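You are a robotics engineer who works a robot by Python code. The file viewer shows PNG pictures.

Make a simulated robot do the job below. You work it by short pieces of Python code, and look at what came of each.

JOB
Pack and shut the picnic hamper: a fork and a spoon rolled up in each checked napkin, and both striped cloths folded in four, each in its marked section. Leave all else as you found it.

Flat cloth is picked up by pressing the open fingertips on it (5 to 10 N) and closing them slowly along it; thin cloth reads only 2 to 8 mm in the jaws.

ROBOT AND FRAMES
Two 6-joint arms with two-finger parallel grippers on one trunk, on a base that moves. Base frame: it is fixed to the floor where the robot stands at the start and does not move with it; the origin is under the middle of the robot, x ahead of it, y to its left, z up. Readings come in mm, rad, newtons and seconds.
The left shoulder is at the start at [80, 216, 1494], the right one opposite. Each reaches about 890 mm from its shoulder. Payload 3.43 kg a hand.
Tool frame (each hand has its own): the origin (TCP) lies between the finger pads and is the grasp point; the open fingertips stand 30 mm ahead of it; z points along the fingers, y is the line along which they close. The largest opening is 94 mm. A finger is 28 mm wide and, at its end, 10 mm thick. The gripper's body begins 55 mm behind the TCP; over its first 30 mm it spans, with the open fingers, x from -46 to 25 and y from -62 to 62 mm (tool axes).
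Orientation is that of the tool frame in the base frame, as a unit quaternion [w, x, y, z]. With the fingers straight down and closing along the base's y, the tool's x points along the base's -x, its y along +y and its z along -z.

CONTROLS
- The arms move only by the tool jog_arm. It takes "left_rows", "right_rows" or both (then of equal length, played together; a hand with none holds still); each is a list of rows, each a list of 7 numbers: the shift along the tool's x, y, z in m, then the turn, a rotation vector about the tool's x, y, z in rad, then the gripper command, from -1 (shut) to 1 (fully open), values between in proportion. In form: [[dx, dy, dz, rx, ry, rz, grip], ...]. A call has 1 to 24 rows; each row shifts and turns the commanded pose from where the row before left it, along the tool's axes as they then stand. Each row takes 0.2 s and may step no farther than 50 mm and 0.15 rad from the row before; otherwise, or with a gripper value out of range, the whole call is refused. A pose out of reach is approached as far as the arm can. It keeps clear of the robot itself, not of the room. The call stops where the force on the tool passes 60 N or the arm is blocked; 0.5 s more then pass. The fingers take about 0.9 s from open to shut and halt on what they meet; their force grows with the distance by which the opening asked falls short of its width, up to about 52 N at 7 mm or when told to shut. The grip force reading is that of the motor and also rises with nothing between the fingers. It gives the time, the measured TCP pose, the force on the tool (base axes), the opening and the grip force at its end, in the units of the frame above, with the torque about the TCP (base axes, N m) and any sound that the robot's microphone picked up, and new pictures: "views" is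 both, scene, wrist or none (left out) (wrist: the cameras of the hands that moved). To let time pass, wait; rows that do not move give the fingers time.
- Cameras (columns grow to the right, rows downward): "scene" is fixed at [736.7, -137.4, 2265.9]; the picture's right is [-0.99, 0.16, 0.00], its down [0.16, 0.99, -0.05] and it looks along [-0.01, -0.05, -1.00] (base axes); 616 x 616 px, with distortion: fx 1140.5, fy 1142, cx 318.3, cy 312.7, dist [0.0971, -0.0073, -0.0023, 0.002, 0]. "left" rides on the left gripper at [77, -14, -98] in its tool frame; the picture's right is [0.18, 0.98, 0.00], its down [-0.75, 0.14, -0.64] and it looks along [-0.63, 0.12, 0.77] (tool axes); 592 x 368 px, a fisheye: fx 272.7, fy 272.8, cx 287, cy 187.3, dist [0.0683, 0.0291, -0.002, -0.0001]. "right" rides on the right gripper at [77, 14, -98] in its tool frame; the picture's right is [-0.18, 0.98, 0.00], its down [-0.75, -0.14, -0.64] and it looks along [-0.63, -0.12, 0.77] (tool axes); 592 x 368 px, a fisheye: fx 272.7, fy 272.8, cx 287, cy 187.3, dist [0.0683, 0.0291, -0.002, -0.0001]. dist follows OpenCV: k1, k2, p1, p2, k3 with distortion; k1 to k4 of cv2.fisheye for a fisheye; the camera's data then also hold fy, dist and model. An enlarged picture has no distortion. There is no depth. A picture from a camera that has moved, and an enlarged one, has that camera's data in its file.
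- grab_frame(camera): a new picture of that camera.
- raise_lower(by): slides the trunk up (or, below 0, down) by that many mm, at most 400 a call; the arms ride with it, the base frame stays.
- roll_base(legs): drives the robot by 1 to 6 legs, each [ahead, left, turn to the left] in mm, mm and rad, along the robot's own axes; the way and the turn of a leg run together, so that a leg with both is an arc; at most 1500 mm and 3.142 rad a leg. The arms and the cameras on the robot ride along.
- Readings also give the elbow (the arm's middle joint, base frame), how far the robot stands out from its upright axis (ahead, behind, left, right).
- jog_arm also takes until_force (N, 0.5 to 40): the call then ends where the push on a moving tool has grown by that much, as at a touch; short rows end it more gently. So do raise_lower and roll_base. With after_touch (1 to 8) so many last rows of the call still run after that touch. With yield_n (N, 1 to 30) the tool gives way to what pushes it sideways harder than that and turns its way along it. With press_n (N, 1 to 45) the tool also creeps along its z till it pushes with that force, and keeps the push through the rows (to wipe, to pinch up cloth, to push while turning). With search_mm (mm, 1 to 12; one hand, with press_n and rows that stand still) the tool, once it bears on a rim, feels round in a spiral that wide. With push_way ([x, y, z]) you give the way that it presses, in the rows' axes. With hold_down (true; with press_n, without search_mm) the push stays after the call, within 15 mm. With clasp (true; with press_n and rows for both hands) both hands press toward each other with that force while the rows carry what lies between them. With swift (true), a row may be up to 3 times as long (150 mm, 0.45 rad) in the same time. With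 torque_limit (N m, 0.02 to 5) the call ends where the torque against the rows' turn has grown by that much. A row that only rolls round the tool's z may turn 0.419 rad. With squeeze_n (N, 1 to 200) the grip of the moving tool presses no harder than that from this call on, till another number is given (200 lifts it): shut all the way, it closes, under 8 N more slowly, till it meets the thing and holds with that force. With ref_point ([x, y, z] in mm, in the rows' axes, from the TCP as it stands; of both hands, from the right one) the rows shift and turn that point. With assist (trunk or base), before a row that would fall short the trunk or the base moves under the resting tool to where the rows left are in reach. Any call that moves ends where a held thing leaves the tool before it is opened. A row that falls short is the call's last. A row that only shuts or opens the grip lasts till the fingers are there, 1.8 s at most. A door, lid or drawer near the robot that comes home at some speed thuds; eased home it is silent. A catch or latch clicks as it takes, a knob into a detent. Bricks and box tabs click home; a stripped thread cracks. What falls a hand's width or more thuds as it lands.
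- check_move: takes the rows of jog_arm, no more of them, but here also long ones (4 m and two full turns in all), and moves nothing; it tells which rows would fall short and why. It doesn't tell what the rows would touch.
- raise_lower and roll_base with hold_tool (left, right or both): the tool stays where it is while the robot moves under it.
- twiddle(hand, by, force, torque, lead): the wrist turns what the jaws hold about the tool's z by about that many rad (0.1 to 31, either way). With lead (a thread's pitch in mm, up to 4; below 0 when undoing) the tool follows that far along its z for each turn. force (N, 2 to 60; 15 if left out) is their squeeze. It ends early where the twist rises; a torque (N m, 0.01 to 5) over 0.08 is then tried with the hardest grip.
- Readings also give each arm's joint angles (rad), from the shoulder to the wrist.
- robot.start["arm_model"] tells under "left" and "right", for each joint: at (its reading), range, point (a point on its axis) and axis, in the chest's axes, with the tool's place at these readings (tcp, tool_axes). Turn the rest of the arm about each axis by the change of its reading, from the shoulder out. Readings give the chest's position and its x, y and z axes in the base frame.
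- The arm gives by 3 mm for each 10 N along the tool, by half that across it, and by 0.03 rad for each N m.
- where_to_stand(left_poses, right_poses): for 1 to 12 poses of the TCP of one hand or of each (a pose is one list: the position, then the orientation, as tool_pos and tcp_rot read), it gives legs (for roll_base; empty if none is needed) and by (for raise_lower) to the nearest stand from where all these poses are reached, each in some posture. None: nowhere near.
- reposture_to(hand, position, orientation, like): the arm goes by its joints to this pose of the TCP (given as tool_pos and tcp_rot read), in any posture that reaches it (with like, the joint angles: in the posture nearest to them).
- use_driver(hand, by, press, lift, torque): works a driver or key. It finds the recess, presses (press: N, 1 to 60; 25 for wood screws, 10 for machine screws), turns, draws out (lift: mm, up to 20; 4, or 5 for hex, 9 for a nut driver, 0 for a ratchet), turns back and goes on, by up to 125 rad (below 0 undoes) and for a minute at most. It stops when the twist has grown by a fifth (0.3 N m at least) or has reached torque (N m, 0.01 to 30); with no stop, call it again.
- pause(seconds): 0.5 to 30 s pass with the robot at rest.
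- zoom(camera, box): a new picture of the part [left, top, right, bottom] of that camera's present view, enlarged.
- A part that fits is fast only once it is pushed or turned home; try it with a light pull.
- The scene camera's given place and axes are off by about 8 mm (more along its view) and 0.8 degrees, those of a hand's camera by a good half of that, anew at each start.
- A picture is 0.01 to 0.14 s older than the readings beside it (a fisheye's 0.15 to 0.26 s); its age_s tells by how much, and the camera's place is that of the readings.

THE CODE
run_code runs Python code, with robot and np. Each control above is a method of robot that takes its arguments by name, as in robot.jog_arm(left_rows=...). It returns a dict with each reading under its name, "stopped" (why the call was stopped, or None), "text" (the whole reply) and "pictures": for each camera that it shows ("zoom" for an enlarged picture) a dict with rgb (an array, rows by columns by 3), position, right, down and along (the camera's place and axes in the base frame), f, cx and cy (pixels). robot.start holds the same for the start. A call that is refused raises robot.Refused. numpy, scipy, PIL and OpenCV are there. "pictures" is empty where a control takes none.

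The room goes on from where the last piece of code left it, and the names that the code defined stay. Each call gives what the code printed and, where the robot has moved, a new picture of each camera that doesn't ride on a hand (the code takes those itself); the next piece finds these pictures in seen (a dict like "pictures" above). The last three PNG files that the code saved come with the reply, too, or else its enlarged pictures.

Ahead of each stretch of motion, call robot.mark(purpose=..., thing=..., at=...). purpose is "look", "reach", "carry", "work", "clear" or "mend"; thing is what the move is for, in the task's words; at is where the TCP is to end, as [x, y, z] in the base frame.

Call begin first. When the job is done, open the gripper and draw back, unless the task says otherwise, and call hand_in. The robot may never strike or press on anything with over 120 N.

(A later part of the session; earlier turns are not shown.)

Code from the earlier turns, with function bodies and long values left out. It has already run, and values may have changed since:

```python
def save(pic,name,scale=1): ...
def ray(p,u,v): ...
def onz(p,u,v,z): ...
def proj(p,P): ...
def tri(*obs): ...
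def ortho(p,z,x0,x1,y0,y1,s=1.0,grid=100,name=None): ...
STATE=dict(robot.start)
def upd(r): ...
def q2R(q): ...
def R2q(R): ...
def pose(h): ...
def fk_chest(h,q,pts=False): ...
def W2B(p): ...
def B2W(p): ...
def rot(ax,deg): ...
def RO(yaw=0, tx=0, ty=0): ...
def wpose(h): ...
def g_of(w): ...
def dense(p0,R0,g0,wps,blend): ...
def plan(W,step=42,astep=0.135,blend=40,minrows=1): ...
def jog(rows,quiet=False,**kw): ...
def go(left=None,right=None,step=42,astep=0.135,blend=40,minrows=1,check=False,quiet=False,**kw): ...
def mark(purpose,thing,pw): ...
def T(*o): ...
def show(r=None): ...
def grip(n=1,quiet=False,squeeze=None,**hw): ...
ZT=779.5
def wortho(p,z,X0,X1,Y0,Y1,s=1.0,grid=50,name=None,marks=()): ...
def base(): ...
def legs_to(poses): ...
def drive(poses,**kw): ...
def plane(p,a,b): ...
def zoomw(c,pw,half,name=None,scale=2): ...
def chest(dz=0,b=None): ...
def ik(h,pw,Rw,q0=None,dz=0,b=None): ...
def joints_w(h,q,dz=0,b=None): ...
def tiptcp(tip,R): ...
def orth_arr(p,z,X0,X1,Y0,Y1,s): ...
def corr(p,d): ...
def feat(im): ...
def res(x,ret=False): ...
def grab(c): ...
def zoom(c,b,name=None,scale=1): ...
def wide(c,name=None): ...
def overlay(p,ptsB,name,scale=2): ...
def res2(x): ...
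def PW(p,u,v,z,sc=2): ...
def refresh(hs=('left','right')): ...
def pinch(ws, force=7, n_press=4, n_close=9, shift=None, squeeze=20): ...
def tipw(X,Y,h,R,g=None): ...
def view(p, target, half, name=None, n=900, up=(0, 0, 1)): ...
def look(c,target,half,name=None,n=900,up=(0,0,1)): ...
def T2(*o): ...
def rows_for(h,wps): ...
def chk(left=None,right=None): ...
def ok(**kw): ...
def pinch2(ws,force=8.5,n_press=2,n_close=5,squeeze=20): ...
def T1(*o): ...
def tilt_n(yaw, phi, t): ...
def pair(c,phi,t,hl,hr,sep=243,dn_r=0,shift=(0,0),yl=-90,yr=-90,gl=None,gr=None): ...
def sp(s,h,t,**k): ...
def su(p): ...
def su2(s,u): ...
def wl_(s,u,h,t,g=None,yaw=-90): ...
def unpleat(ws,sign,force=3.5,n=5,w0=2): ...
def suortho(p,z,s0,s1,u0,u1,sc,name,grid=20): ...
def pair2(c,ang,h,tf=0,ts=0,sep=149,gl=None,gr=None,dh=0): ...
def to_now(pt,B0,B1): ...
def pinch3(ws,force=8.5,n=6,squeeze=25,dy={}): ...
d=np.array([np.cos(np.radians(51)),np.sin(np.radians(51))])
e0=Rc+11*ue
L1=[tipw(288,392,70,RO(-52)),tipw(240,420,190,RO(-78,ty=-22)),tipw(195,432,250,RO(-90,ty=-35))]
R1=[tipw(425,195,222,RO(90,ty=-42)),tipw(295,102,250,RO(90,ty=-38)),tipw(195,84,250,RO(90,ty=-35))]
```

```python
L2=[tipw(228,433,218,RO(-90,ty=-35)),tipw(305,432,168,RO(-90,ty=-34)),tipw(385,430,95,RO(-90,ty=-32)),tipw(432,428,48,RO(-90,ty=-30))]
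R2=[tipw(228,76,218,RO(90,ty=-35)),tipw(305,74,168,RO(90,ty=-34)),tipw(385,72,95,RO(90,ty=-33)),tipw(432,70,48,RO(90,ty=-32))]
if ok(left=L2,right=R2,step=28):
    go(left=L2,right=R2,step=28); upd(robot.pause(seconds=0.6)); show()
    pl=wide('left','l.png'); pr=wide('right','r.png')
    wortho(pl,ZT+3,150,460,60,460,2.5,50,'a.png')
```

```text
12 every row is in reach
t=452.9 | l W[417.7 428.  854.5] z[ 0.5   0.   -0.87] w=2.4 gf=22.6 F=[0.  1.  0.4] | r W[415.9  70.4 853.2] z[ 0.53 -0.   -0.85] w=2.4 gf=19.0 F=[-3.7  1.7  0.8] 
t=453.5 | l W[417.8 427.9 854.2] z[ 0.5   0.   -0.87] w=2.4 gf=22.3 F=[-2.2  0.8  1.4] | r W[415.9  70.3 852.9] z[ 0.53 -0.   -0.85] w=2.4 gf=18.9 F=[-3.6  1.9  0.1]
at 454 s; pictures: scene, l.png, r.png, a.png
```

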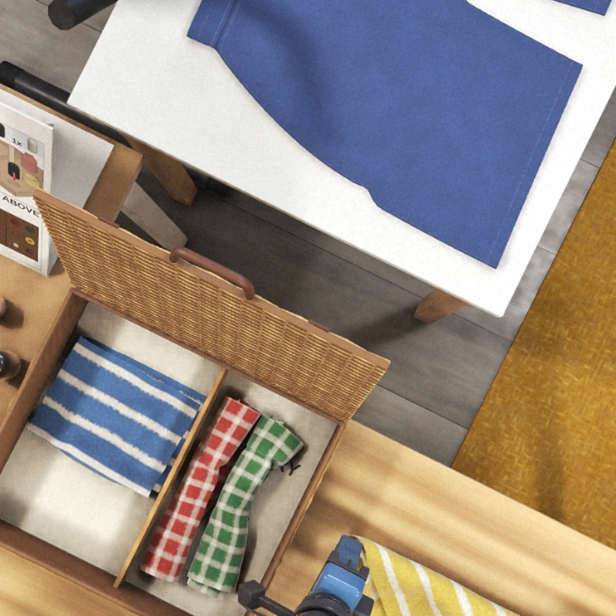

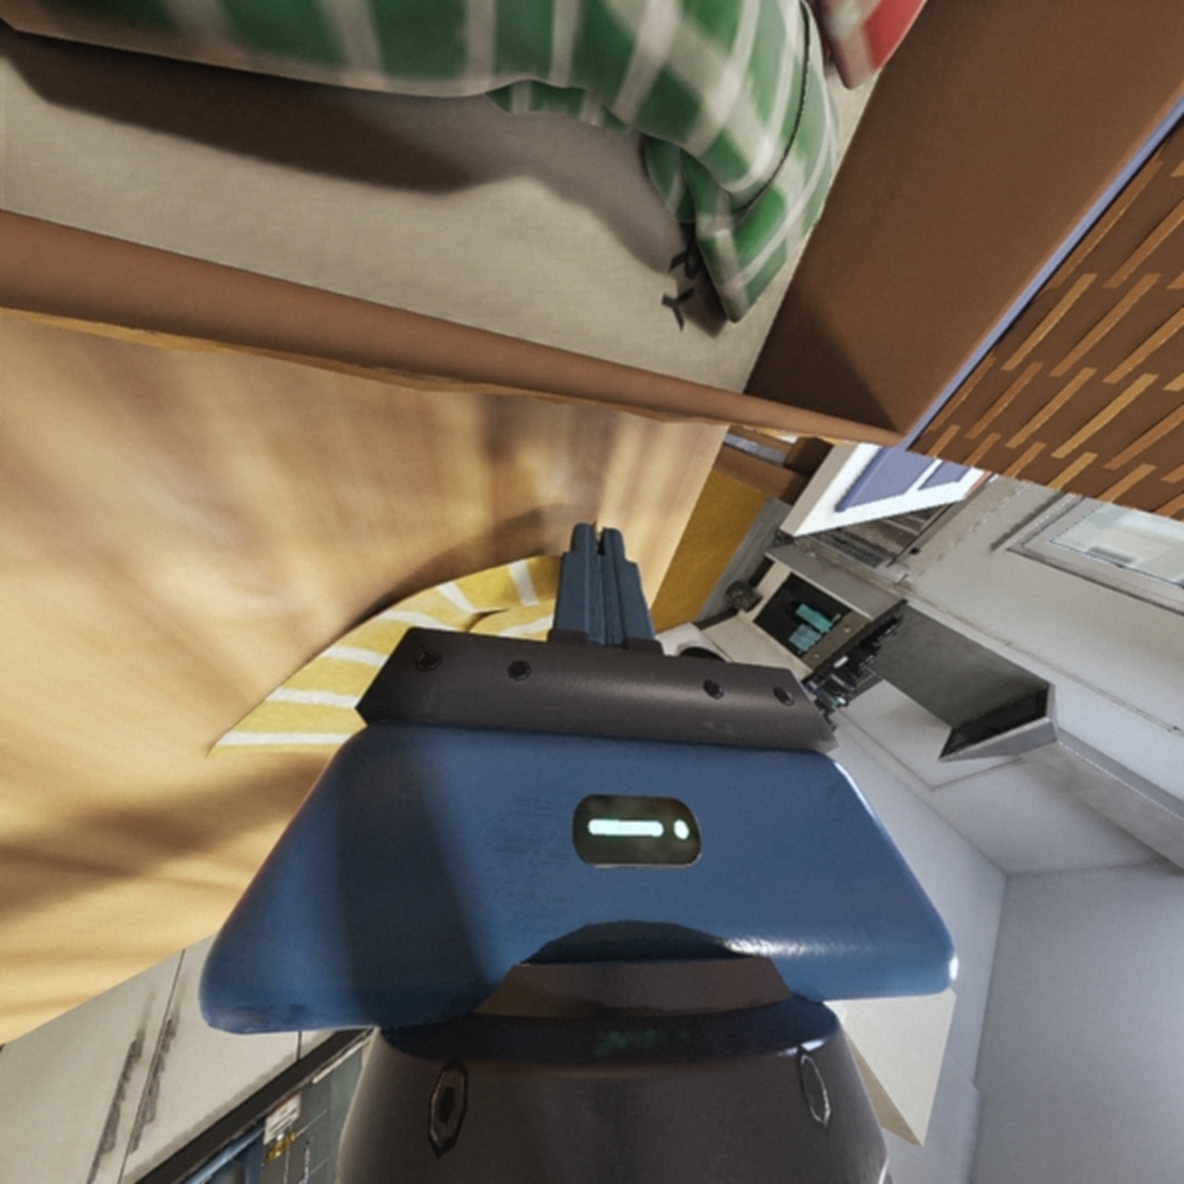

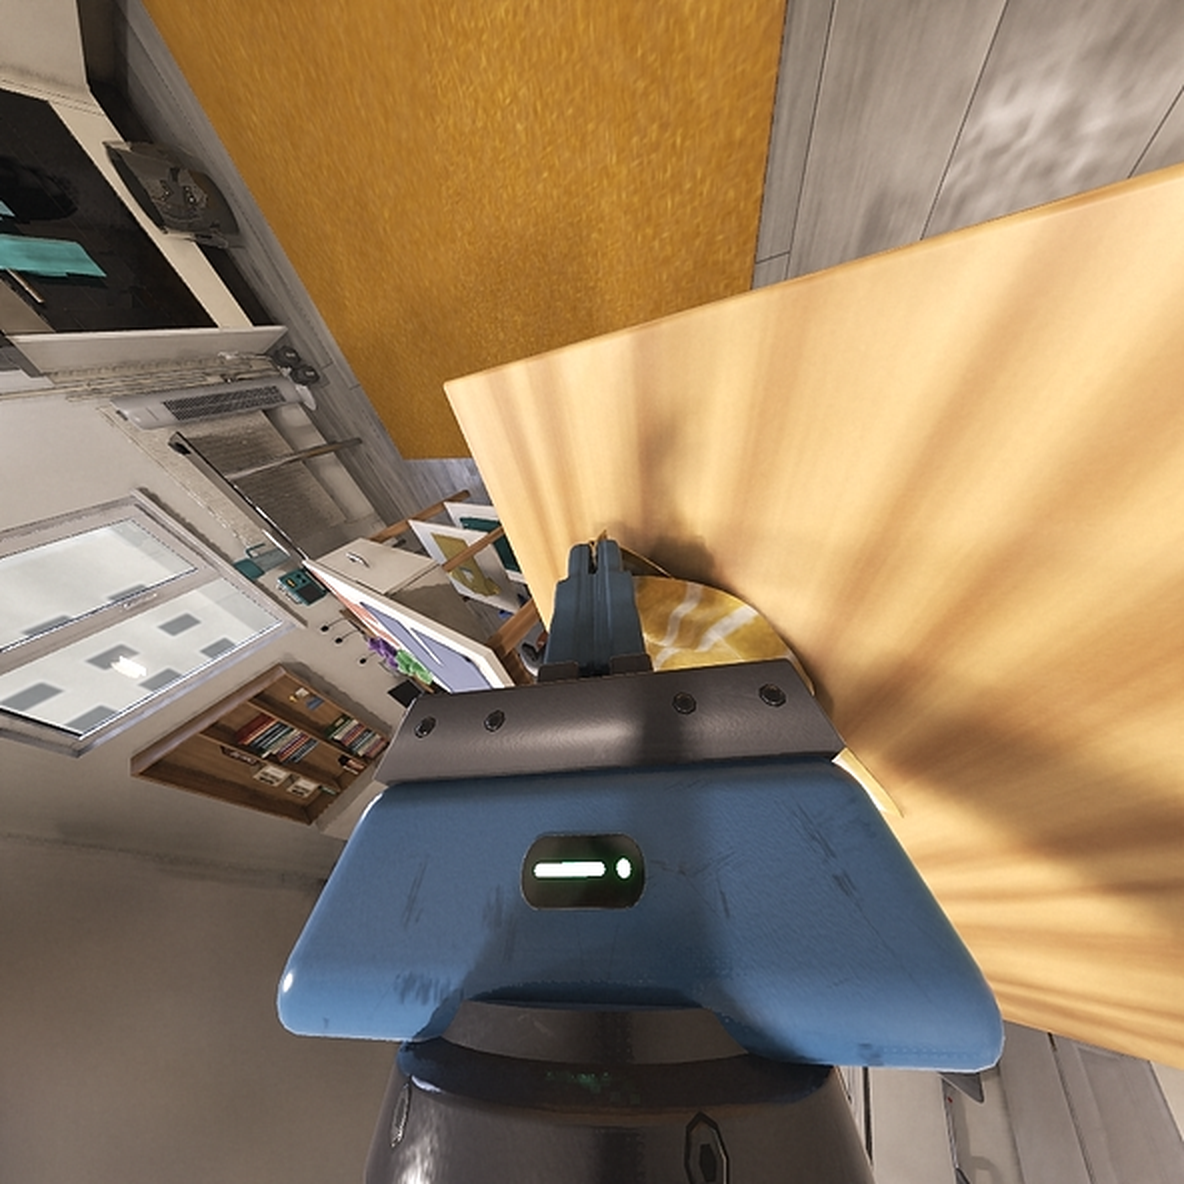

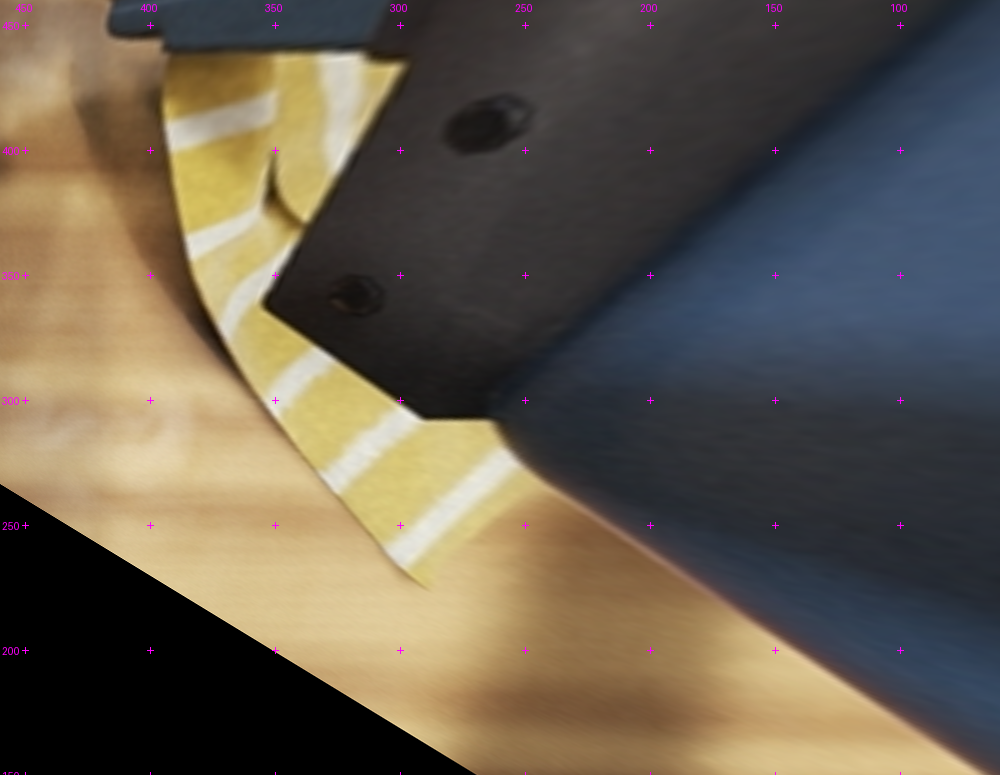

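```python
mark('reach','yellow striped cloth, second corner of the short edge',np.array([254.5,279.6,812.]))
go(right=[tipw(436,70,30,RO(90,ty=-30))],step=20,quiet=True)
grip(right=42)
R_=[tipw(420,70,70,RO(86,ty=-26),g_of(42)),tipw(320,180,95,RO(66,ty=-12),g_of(42)),tipw(255,275,55,RO(49),g_of(42))]
if ok(right=R_,step=36,blend=30):
    go(right=R_,step=36,blend=30); upd(robot.pause(seconds=0.5))
    pr=wide('right','r.png'); b=look('right',np.array([265,270,782.]),80,None)
    wortho(b,ZT+2,200,340,190,350,5,10,'a.png')
```

```text
t=455.3 | l W[417.9 427.9 854.1] z[ 0.5   0.   -0.87] w=2.4 gf=22.4 F=[-0.3  0.2  0.2] | r W[420.5  70.  834.6] z[ 0.5   0.   -0.86] w=41.6 gf=0.1 F=[-3.8  2.3  1.2] 
   {'left_mean force': [0.35, 0.18, 0.15], 'right_mean force': [4.2, 1.8, 1.15]}
9 every row is in reach
t=457.6 | l W[417.8 428.2 854.3] z[ 0.5  -0.   -0.87] w=2.4 gf=22.7 F=[-0.   0.4  0.4] | r W[254.6 275.2 865.5] z[-0. -0. -1.] w=41.6 gf=0.0 F=[0.1 0.4 0.1]
at 458 s; pictures: scene, r.png, a.png
```

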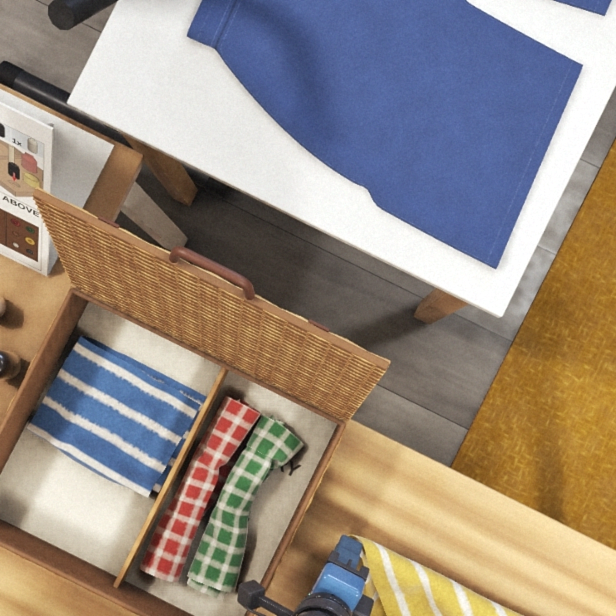

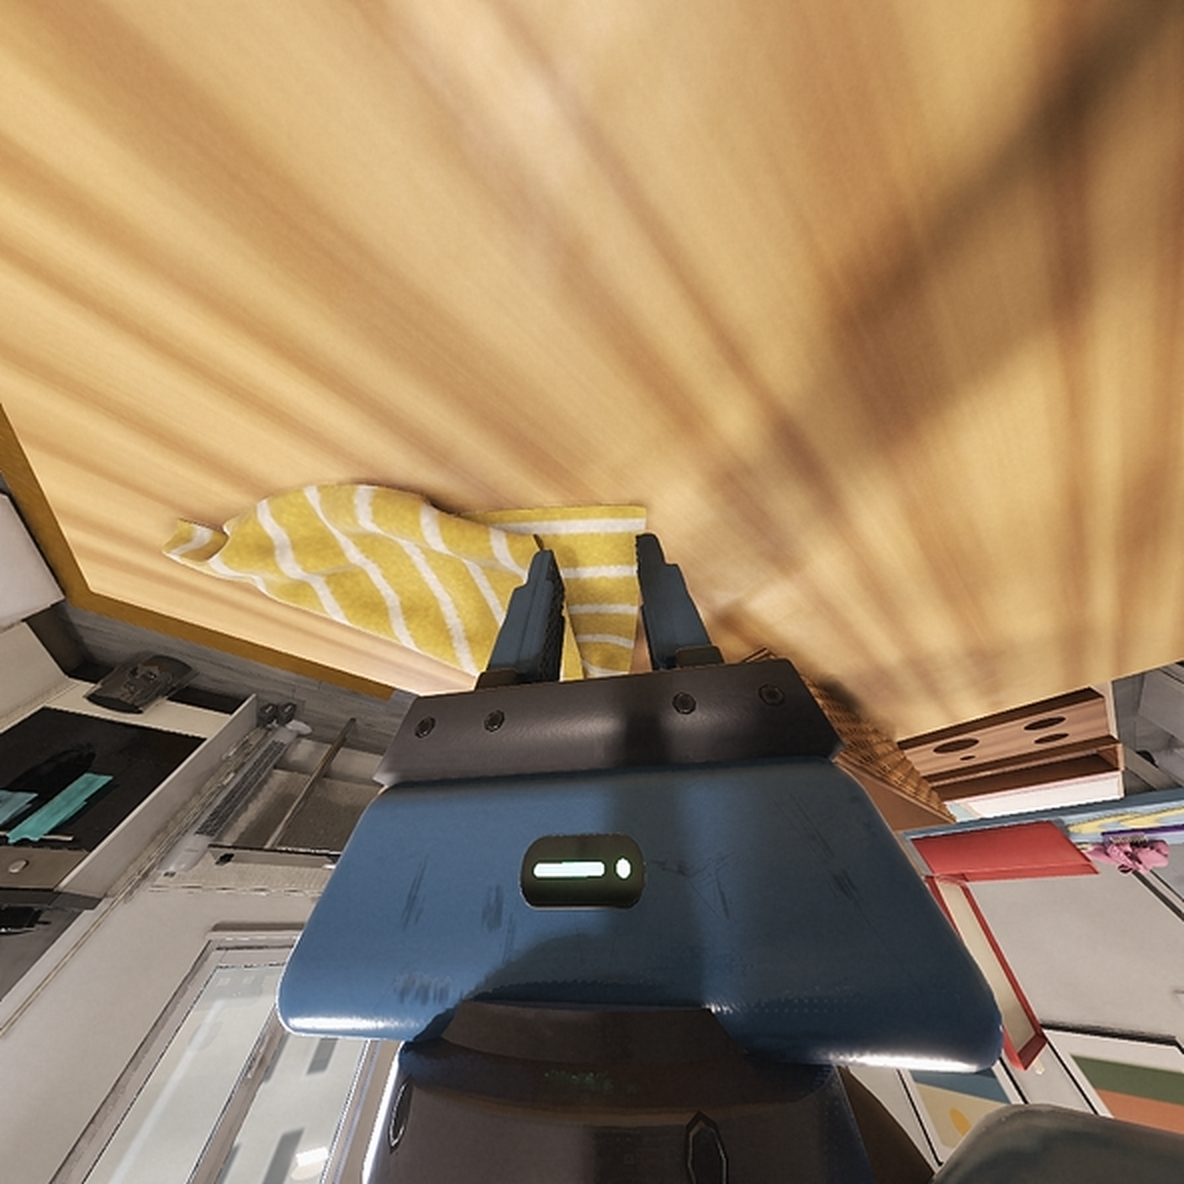

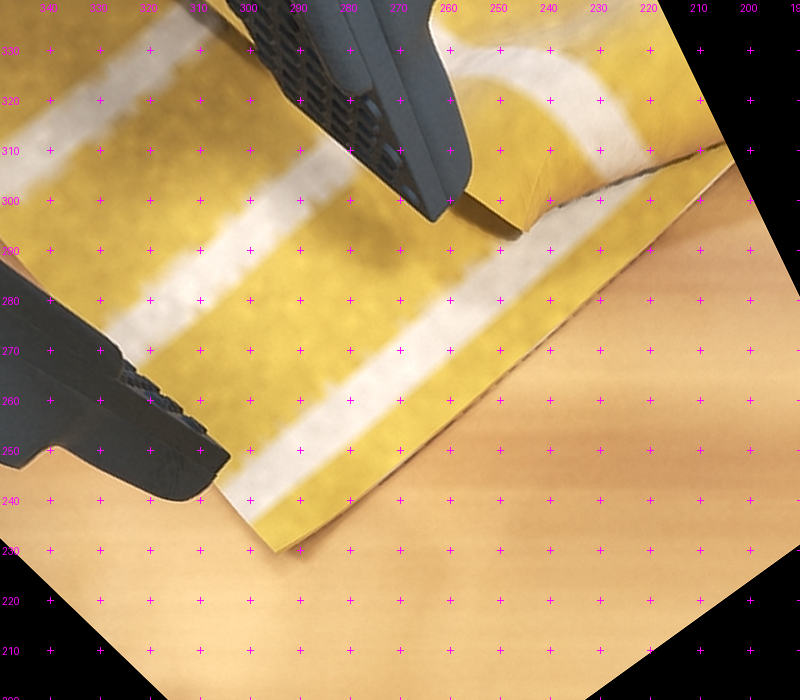

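```python
go(right=[tipw(257.8,281.2,6,RO(42),g_of(42))],step=18,quiet=True)
mark('work','yellow striped cloth, second corner',np.array([257.8,281.2,811.]))
pinch({'right':42},force=9,n_press=3,n_close=5)
b=look('right',np.array([256,280,788.]),50,'b.png')
```

```text
t=468.5 | l W[417.5 428.3 854.5] z[ 0.5  -0.   -0.87] w=2.4 gf=22.0 F=[-1.4  0.9  1.5] | r W[258.6 282.  811.2] z[ 0.    0.01 -1.  ] w=2.4 gf=18.9 F=[-2.2  2.6  7.6] 
   {'left_mean force': [1.83, -0.52, 0.62], 'right_mean force': [2.91, 0.97, 8.59]}
at 469 s; pictures: scene, b.png
```

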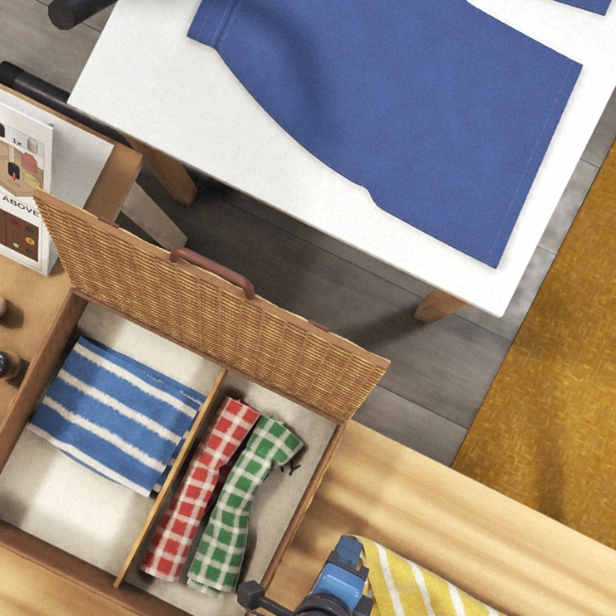

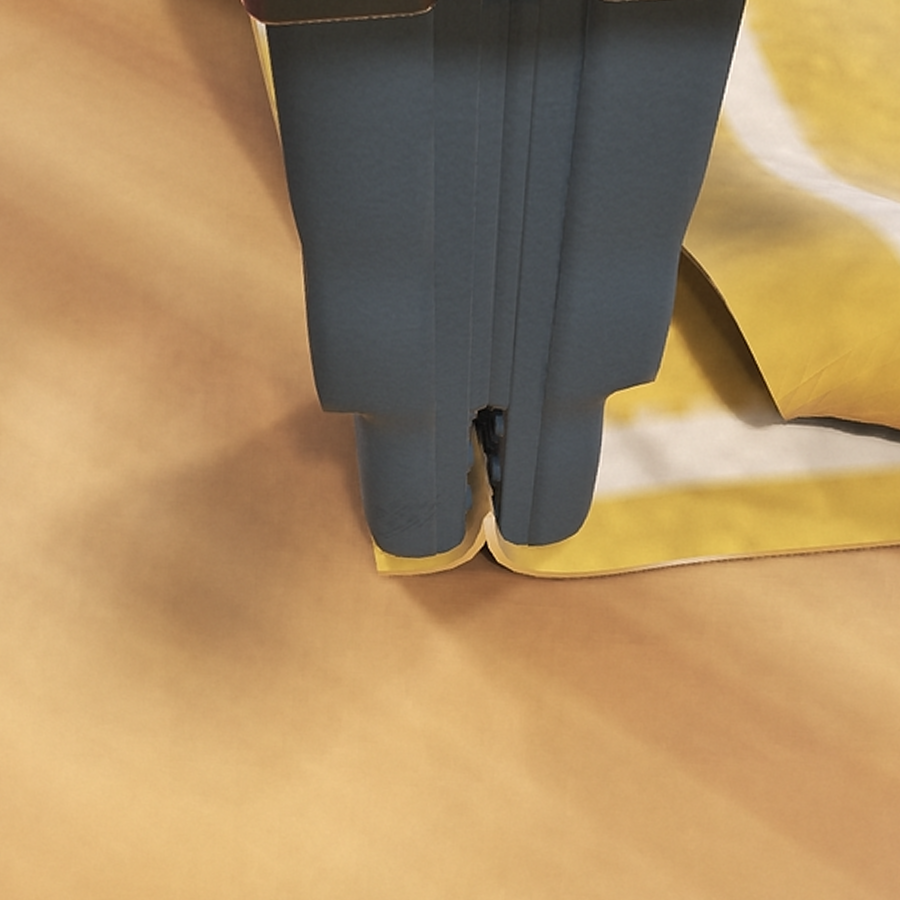

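```python
mark('carry','yellow striped cloth, lift it to hang open',np.array([230,420,1140.]))
upd(robot.raise_lower(by=min(105,STATE['trunk travel left (down, up)'][1]-2))); show()
PHI=20; C0=np.array([186,260.]); ph=np.radians(PHI); N_=np.array([np.cos(ph),np.sin(ph)]); U_=np.array([np.sin(ph),-np.cos(ph)])
SEP=249
def spy(c,phi,t,h): return pair(c,phi,t,h,h-6,sep=SEP,yr=90)
S=[(tipw(400,425,215,RO(-98,ty=-30)),tipw(285,225,200,RO(62,ty=-12))),spy((322,312),-4,28,300),spy((290,300),10,31,340)]
L_=[s[0] for s in S]; R_=[s[1] for s in S]
if ok(left=L_,right=R_,step=32):
    go(left=L_,right=R_,step=32); upd(robot.pause(seconds=0.8)); show()
    a=look('left',np.array([290,300,900.]),160,'a.png'); b=look('right',np.array([290,300,900.]),160,'b.png')
```

```text
t=470.4 | l W[417.8 427.6 958.7] z[ 0.5   0.   -0.87] w=2.4 gf=22.7 F=[0.2 1.8 0.8] | r W[258.8 280.8 910.6] z[ 0.  0. -1.] w=2.4 gf=19.1 F=[-1.2  2.1 -0.6] 
10 every row is in reach
t=473.1 | l W[ 252.4  420.3 1145.4] z[ 0.51  0.09 -0.86] w=2.4 gf=22.5 F=[0.3 0.5 1.3] | r W[ 296.1  176.1 1139.9] z[ 0.51  0.09 -0.86] w=2.4 gf=18.6 F=[-3.6  1.9 -1.3] 
t=474.0 | l W[ 252.7  420.5 1145. ] z[ 0.51  0.09 -0.85] w=2.4 gf=22.4 F=[-0.7  1.5  1.5] | r W[ 295.8  175.8 1140.4] z[ 0.51  0.09 -0.86] w=2.4 gf=19.4 F=[-3.4  2.4 -1.5]
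at 475 s; pictures: scene, a.png, b.png
```

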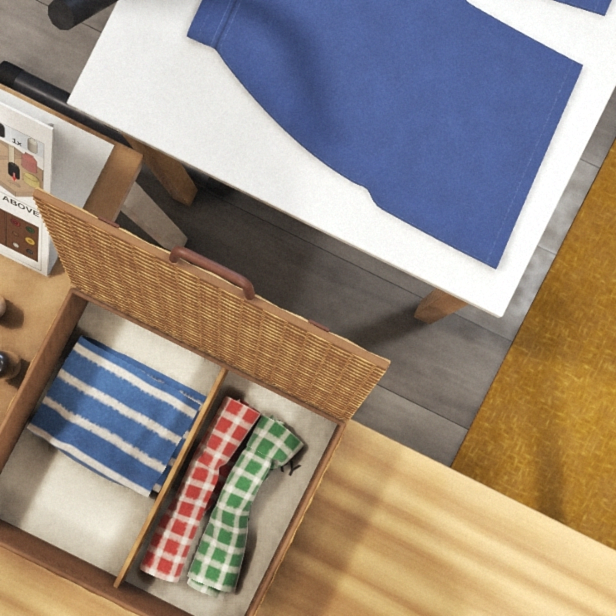

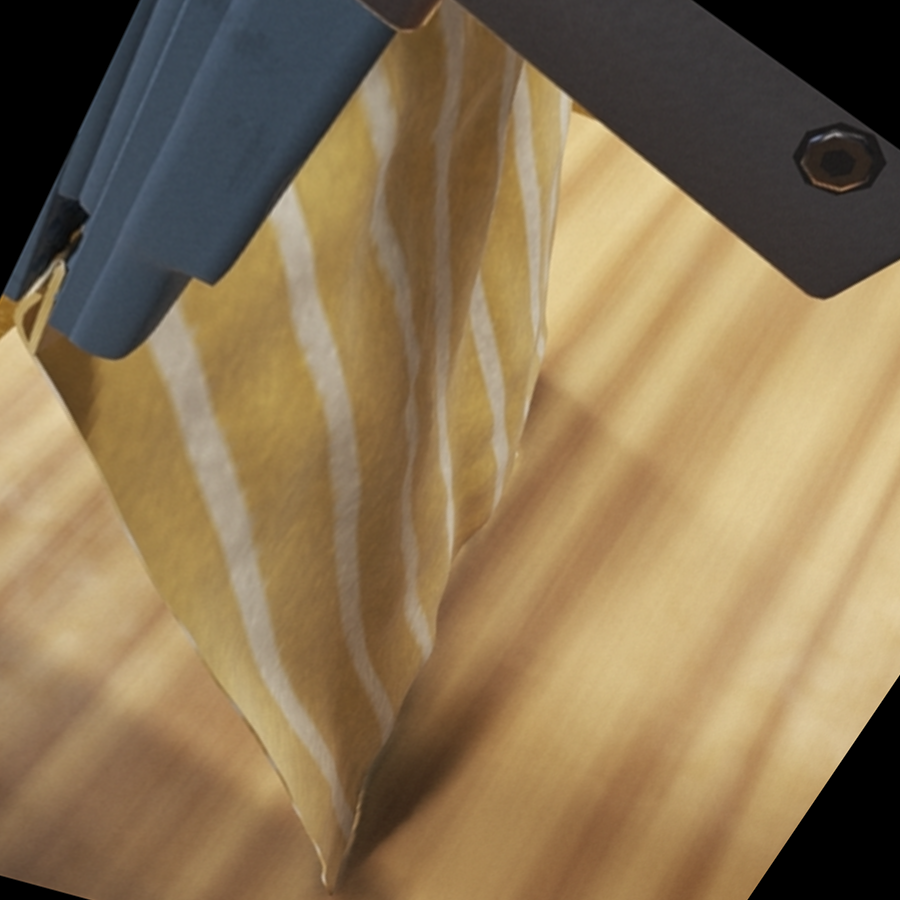

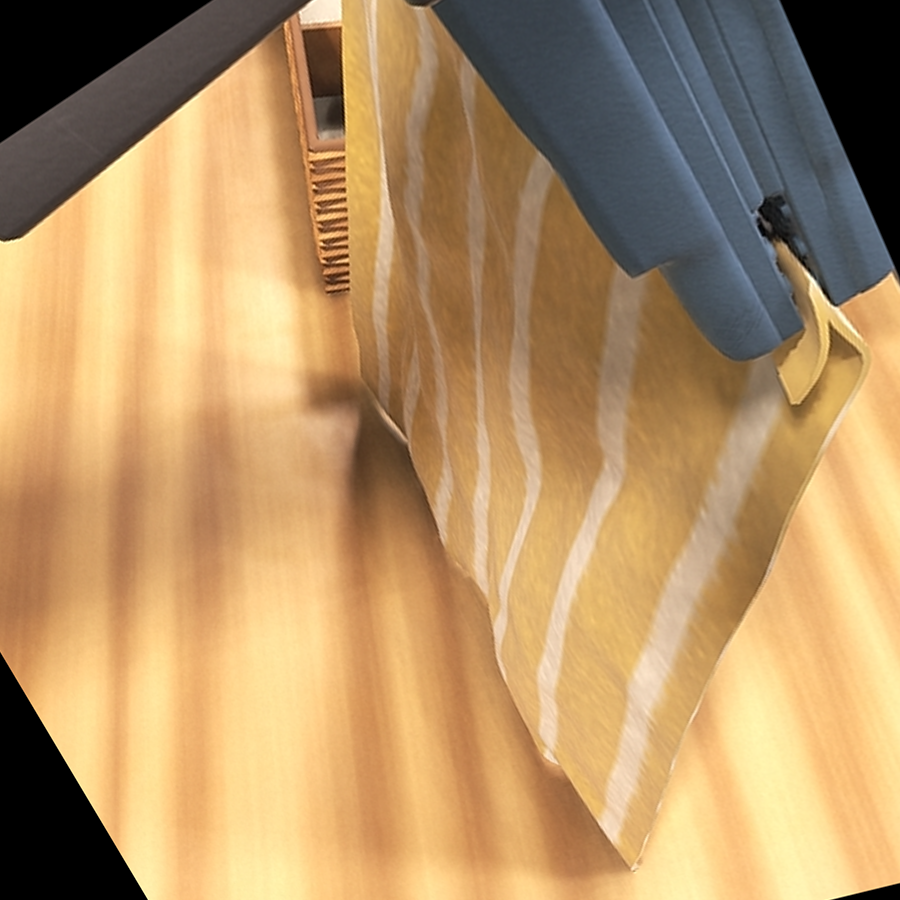

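```python
print(T1((a,331,893),(b,362,378)))
print(T1((a,392,735),(b,408,440)))
print(T1((a,428,655),(b,443,540)),T1((a,450,562),(b,487,600)),T1((a,498,508),(b,500,655)))
for z in (780,790,800): print(z,PW(a,331,893,z,sc=1).round(),PW(b,633,869,z,sc=1).round())
for h in ('left','right'):
    p,R=wpose(h); print(h,(p+30*R[:,2]).round(1))
```

```text
(array([263.6, 429.8, 784.5]), [2.3, 2.3])
(array([276.9, 372.2, 805.1]), [5.4, 5.4])
(array([287.4, 329.1, 784.2]), [4.2, 4.2]) (array([300.7, 290.5, 794.6]), [4.2, 4.2]) (array([297.5, 260.1, 803.5]), [7.0, 7.0])
780 [262. 429. 780.] [341. 176. 780.]
790 [260. 430. 790.] [339. 174. 790.]
800 [258. 431. 800.] [337. 172. 800.]
left [ 268.1  423.1 1119.4]
right [ 310.9  178.4 1114.6]
at 475 s; pictures: none, as the robot has not moved
```

```python
C0=np.array([194,264.])
def spy(c,phi,t,h): return pair(c,phi,t,h,h-12,sep=SEP,yr=90)
def sy(s,h,t): return spy(C0+s*N_,PHI,t,h)
S=[spy((245,284),15,34,348),sy(0,338,36),sy(40,317,34),sy(120,286,29),sy(178,211,24),sy(235,141,18)]
L_=[s[0] for s in S]; R_=[s[1] for s in S]
print([np.round(w[0]) for w in (L_[-1],R_[-1])])
if ok(left=L_[:2],right=R_[:2],step=26) and ok(left=L_,right=R_,step=30,blend=12):
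    mark('work','yellow striped cloth, first fold',L_[-1][0])
    go(left=L_[:2],right=R_[:2],step=24)
    go(left=L_[2:],right=R_[2:],step=28,blend=20)
    upd(robot.pause(seconds=0.5))
    pl=wide('left','l.png'); pr=wide('right','r.png')
    suortho(pl,ZT+2,0,260,-180,180,2.6,'a.png')
```

```text
[array([364., 458., 949.]), array([449., 224., 937.])]
5 every row is in reach
15 every row is in reach
t=478.2 | l W[ 134.   375.6 1142.6] z[ 0.55  0.2  -0.81] w=2.4 gf=23.1 F=[-0.3  1.3  1.9] | r W[ 220.5  141.2 1129.4] z[ 0.55  0.2  -0.81] w=2.4 gf=19.0 F=[-3.1  2.7 -0.9] 
t=482.0 | l W[364.2 458.4 948.6] z[ 0.29  0.11 -0.95] w=2.4 gf=22.9 F=[-1.7  0.5  1.5] | r W[449.  223.6 937.3] z[ 0.29  0.1  -0.95] w=2.4 gf=18.4 F=[-1.6  2.6  1.2]
at 483 s; pictures: scene, l.png, r.png, a.png
```

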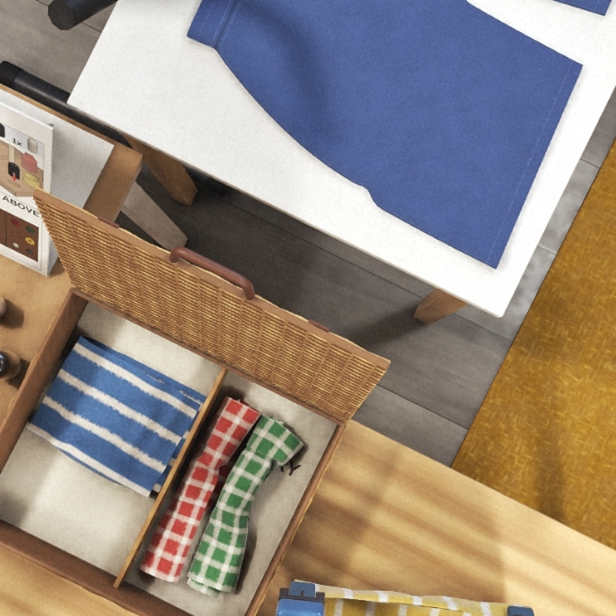

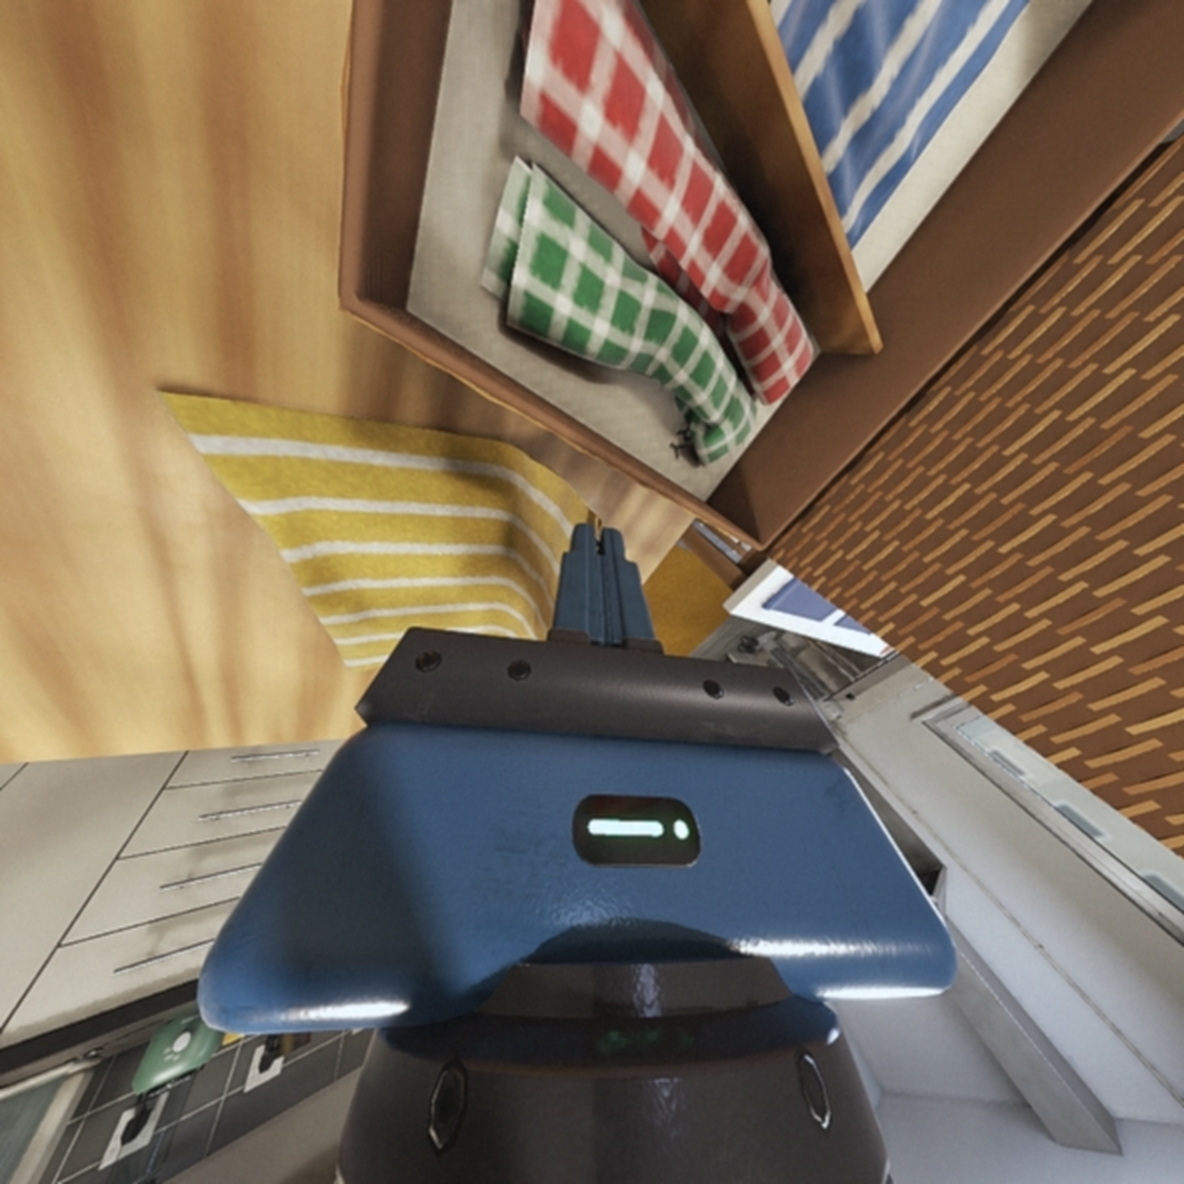

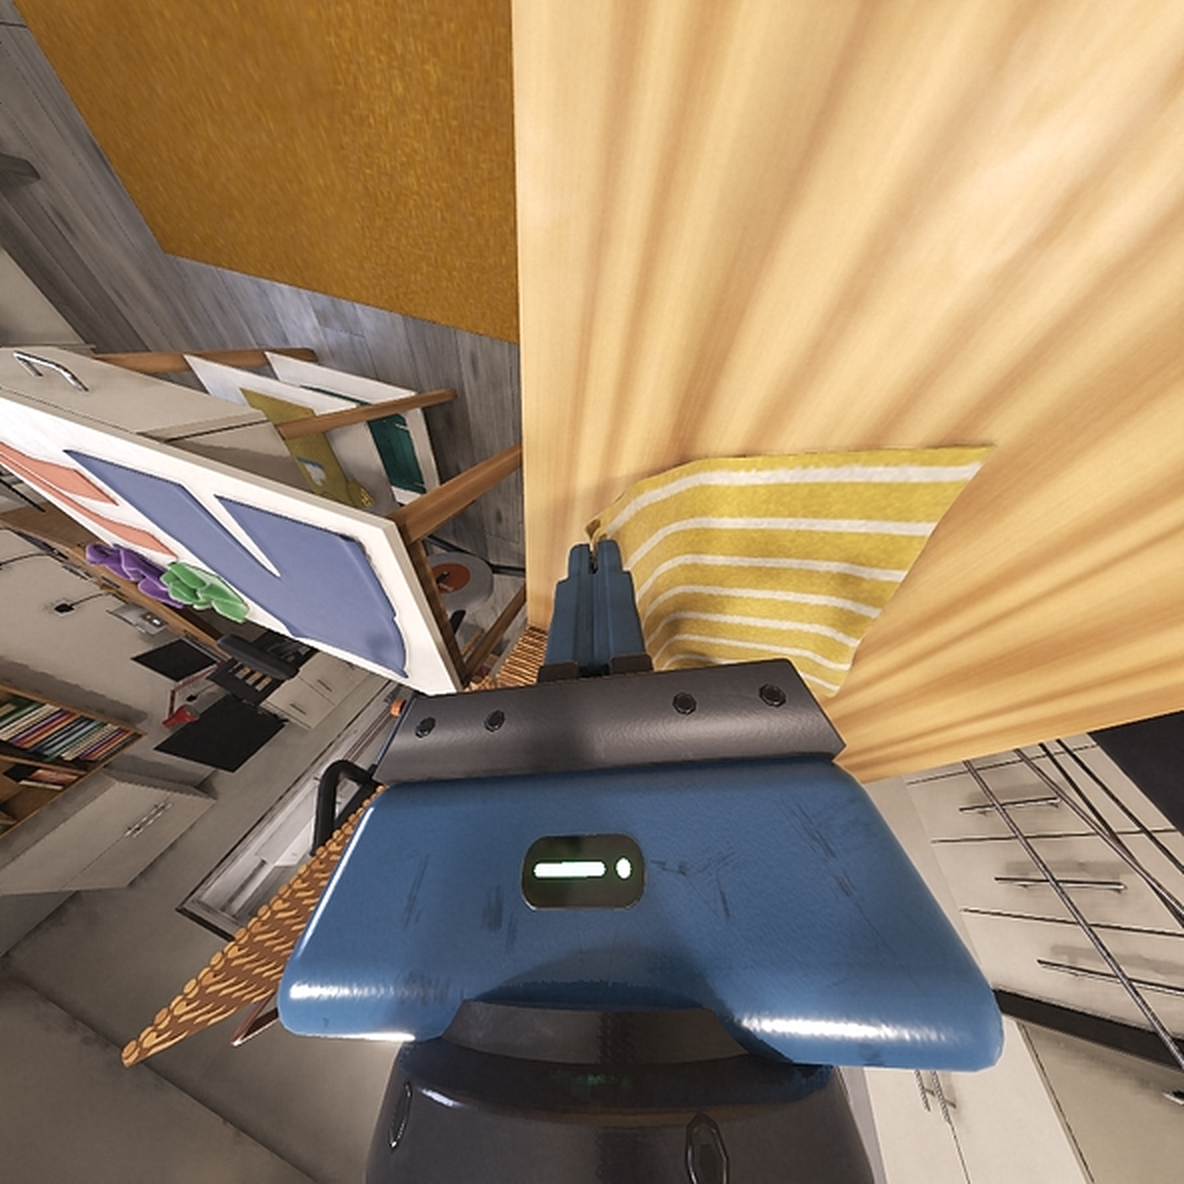

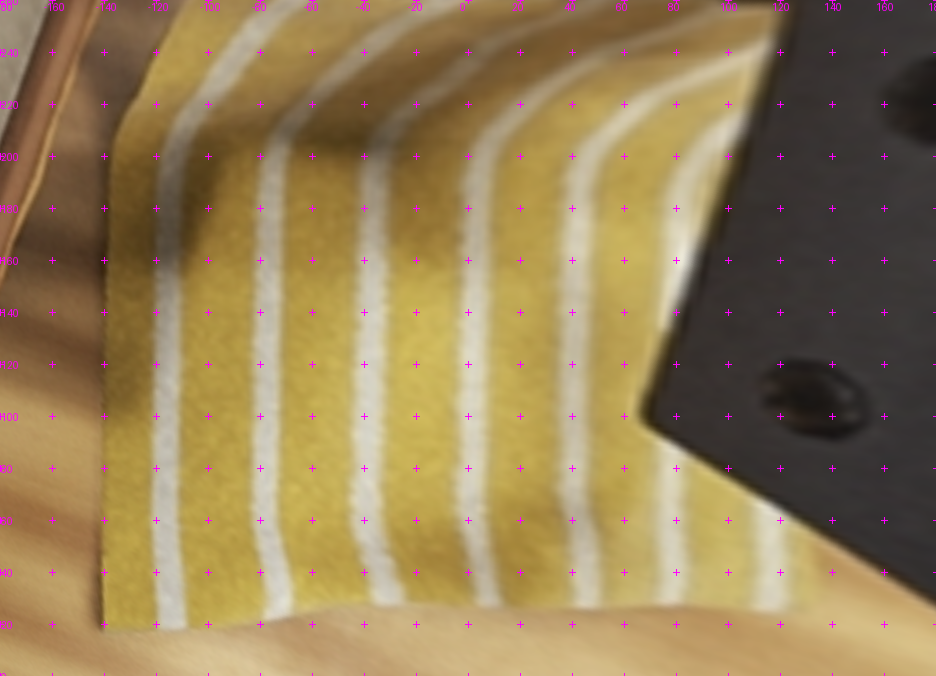

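```python
show()
print(base(), PHI, C0, N_, U_, SEP)
```

```text
t=482.6 | l W[364.1 458.5 948.1] z[ 0.29  0.11 -0.95] w=2.4 gf=22.4 F=[ 0.6 -0.7  2.6] | r W[448.8 223.6 937.2] z[ 0.29  0.1  -0.95] w=2.4 gf=19.0 F=[-1.5  2.6  1. ] 
[-243.44002599  397.77359609   -0.04461179] 20 [194. 264.] [0.93969262 0.34202014] [ 0.34202014 -0.93969262] 249
at 483 s; pictures: none, as the robot has not moved
```

```python
pl=wide('left','pl.png'); pr=wide('right','pr.png'); ps=wide('scene','ps.png')
print(su(PW(pl,160,391,ZT+2)), su(PW(pr,995,446,ZT+2)))
```

```text
[  18.4 -140.3] [ 25.  129.1]
at 483 s; pictures: pl.png, pr.png, ps.png
```

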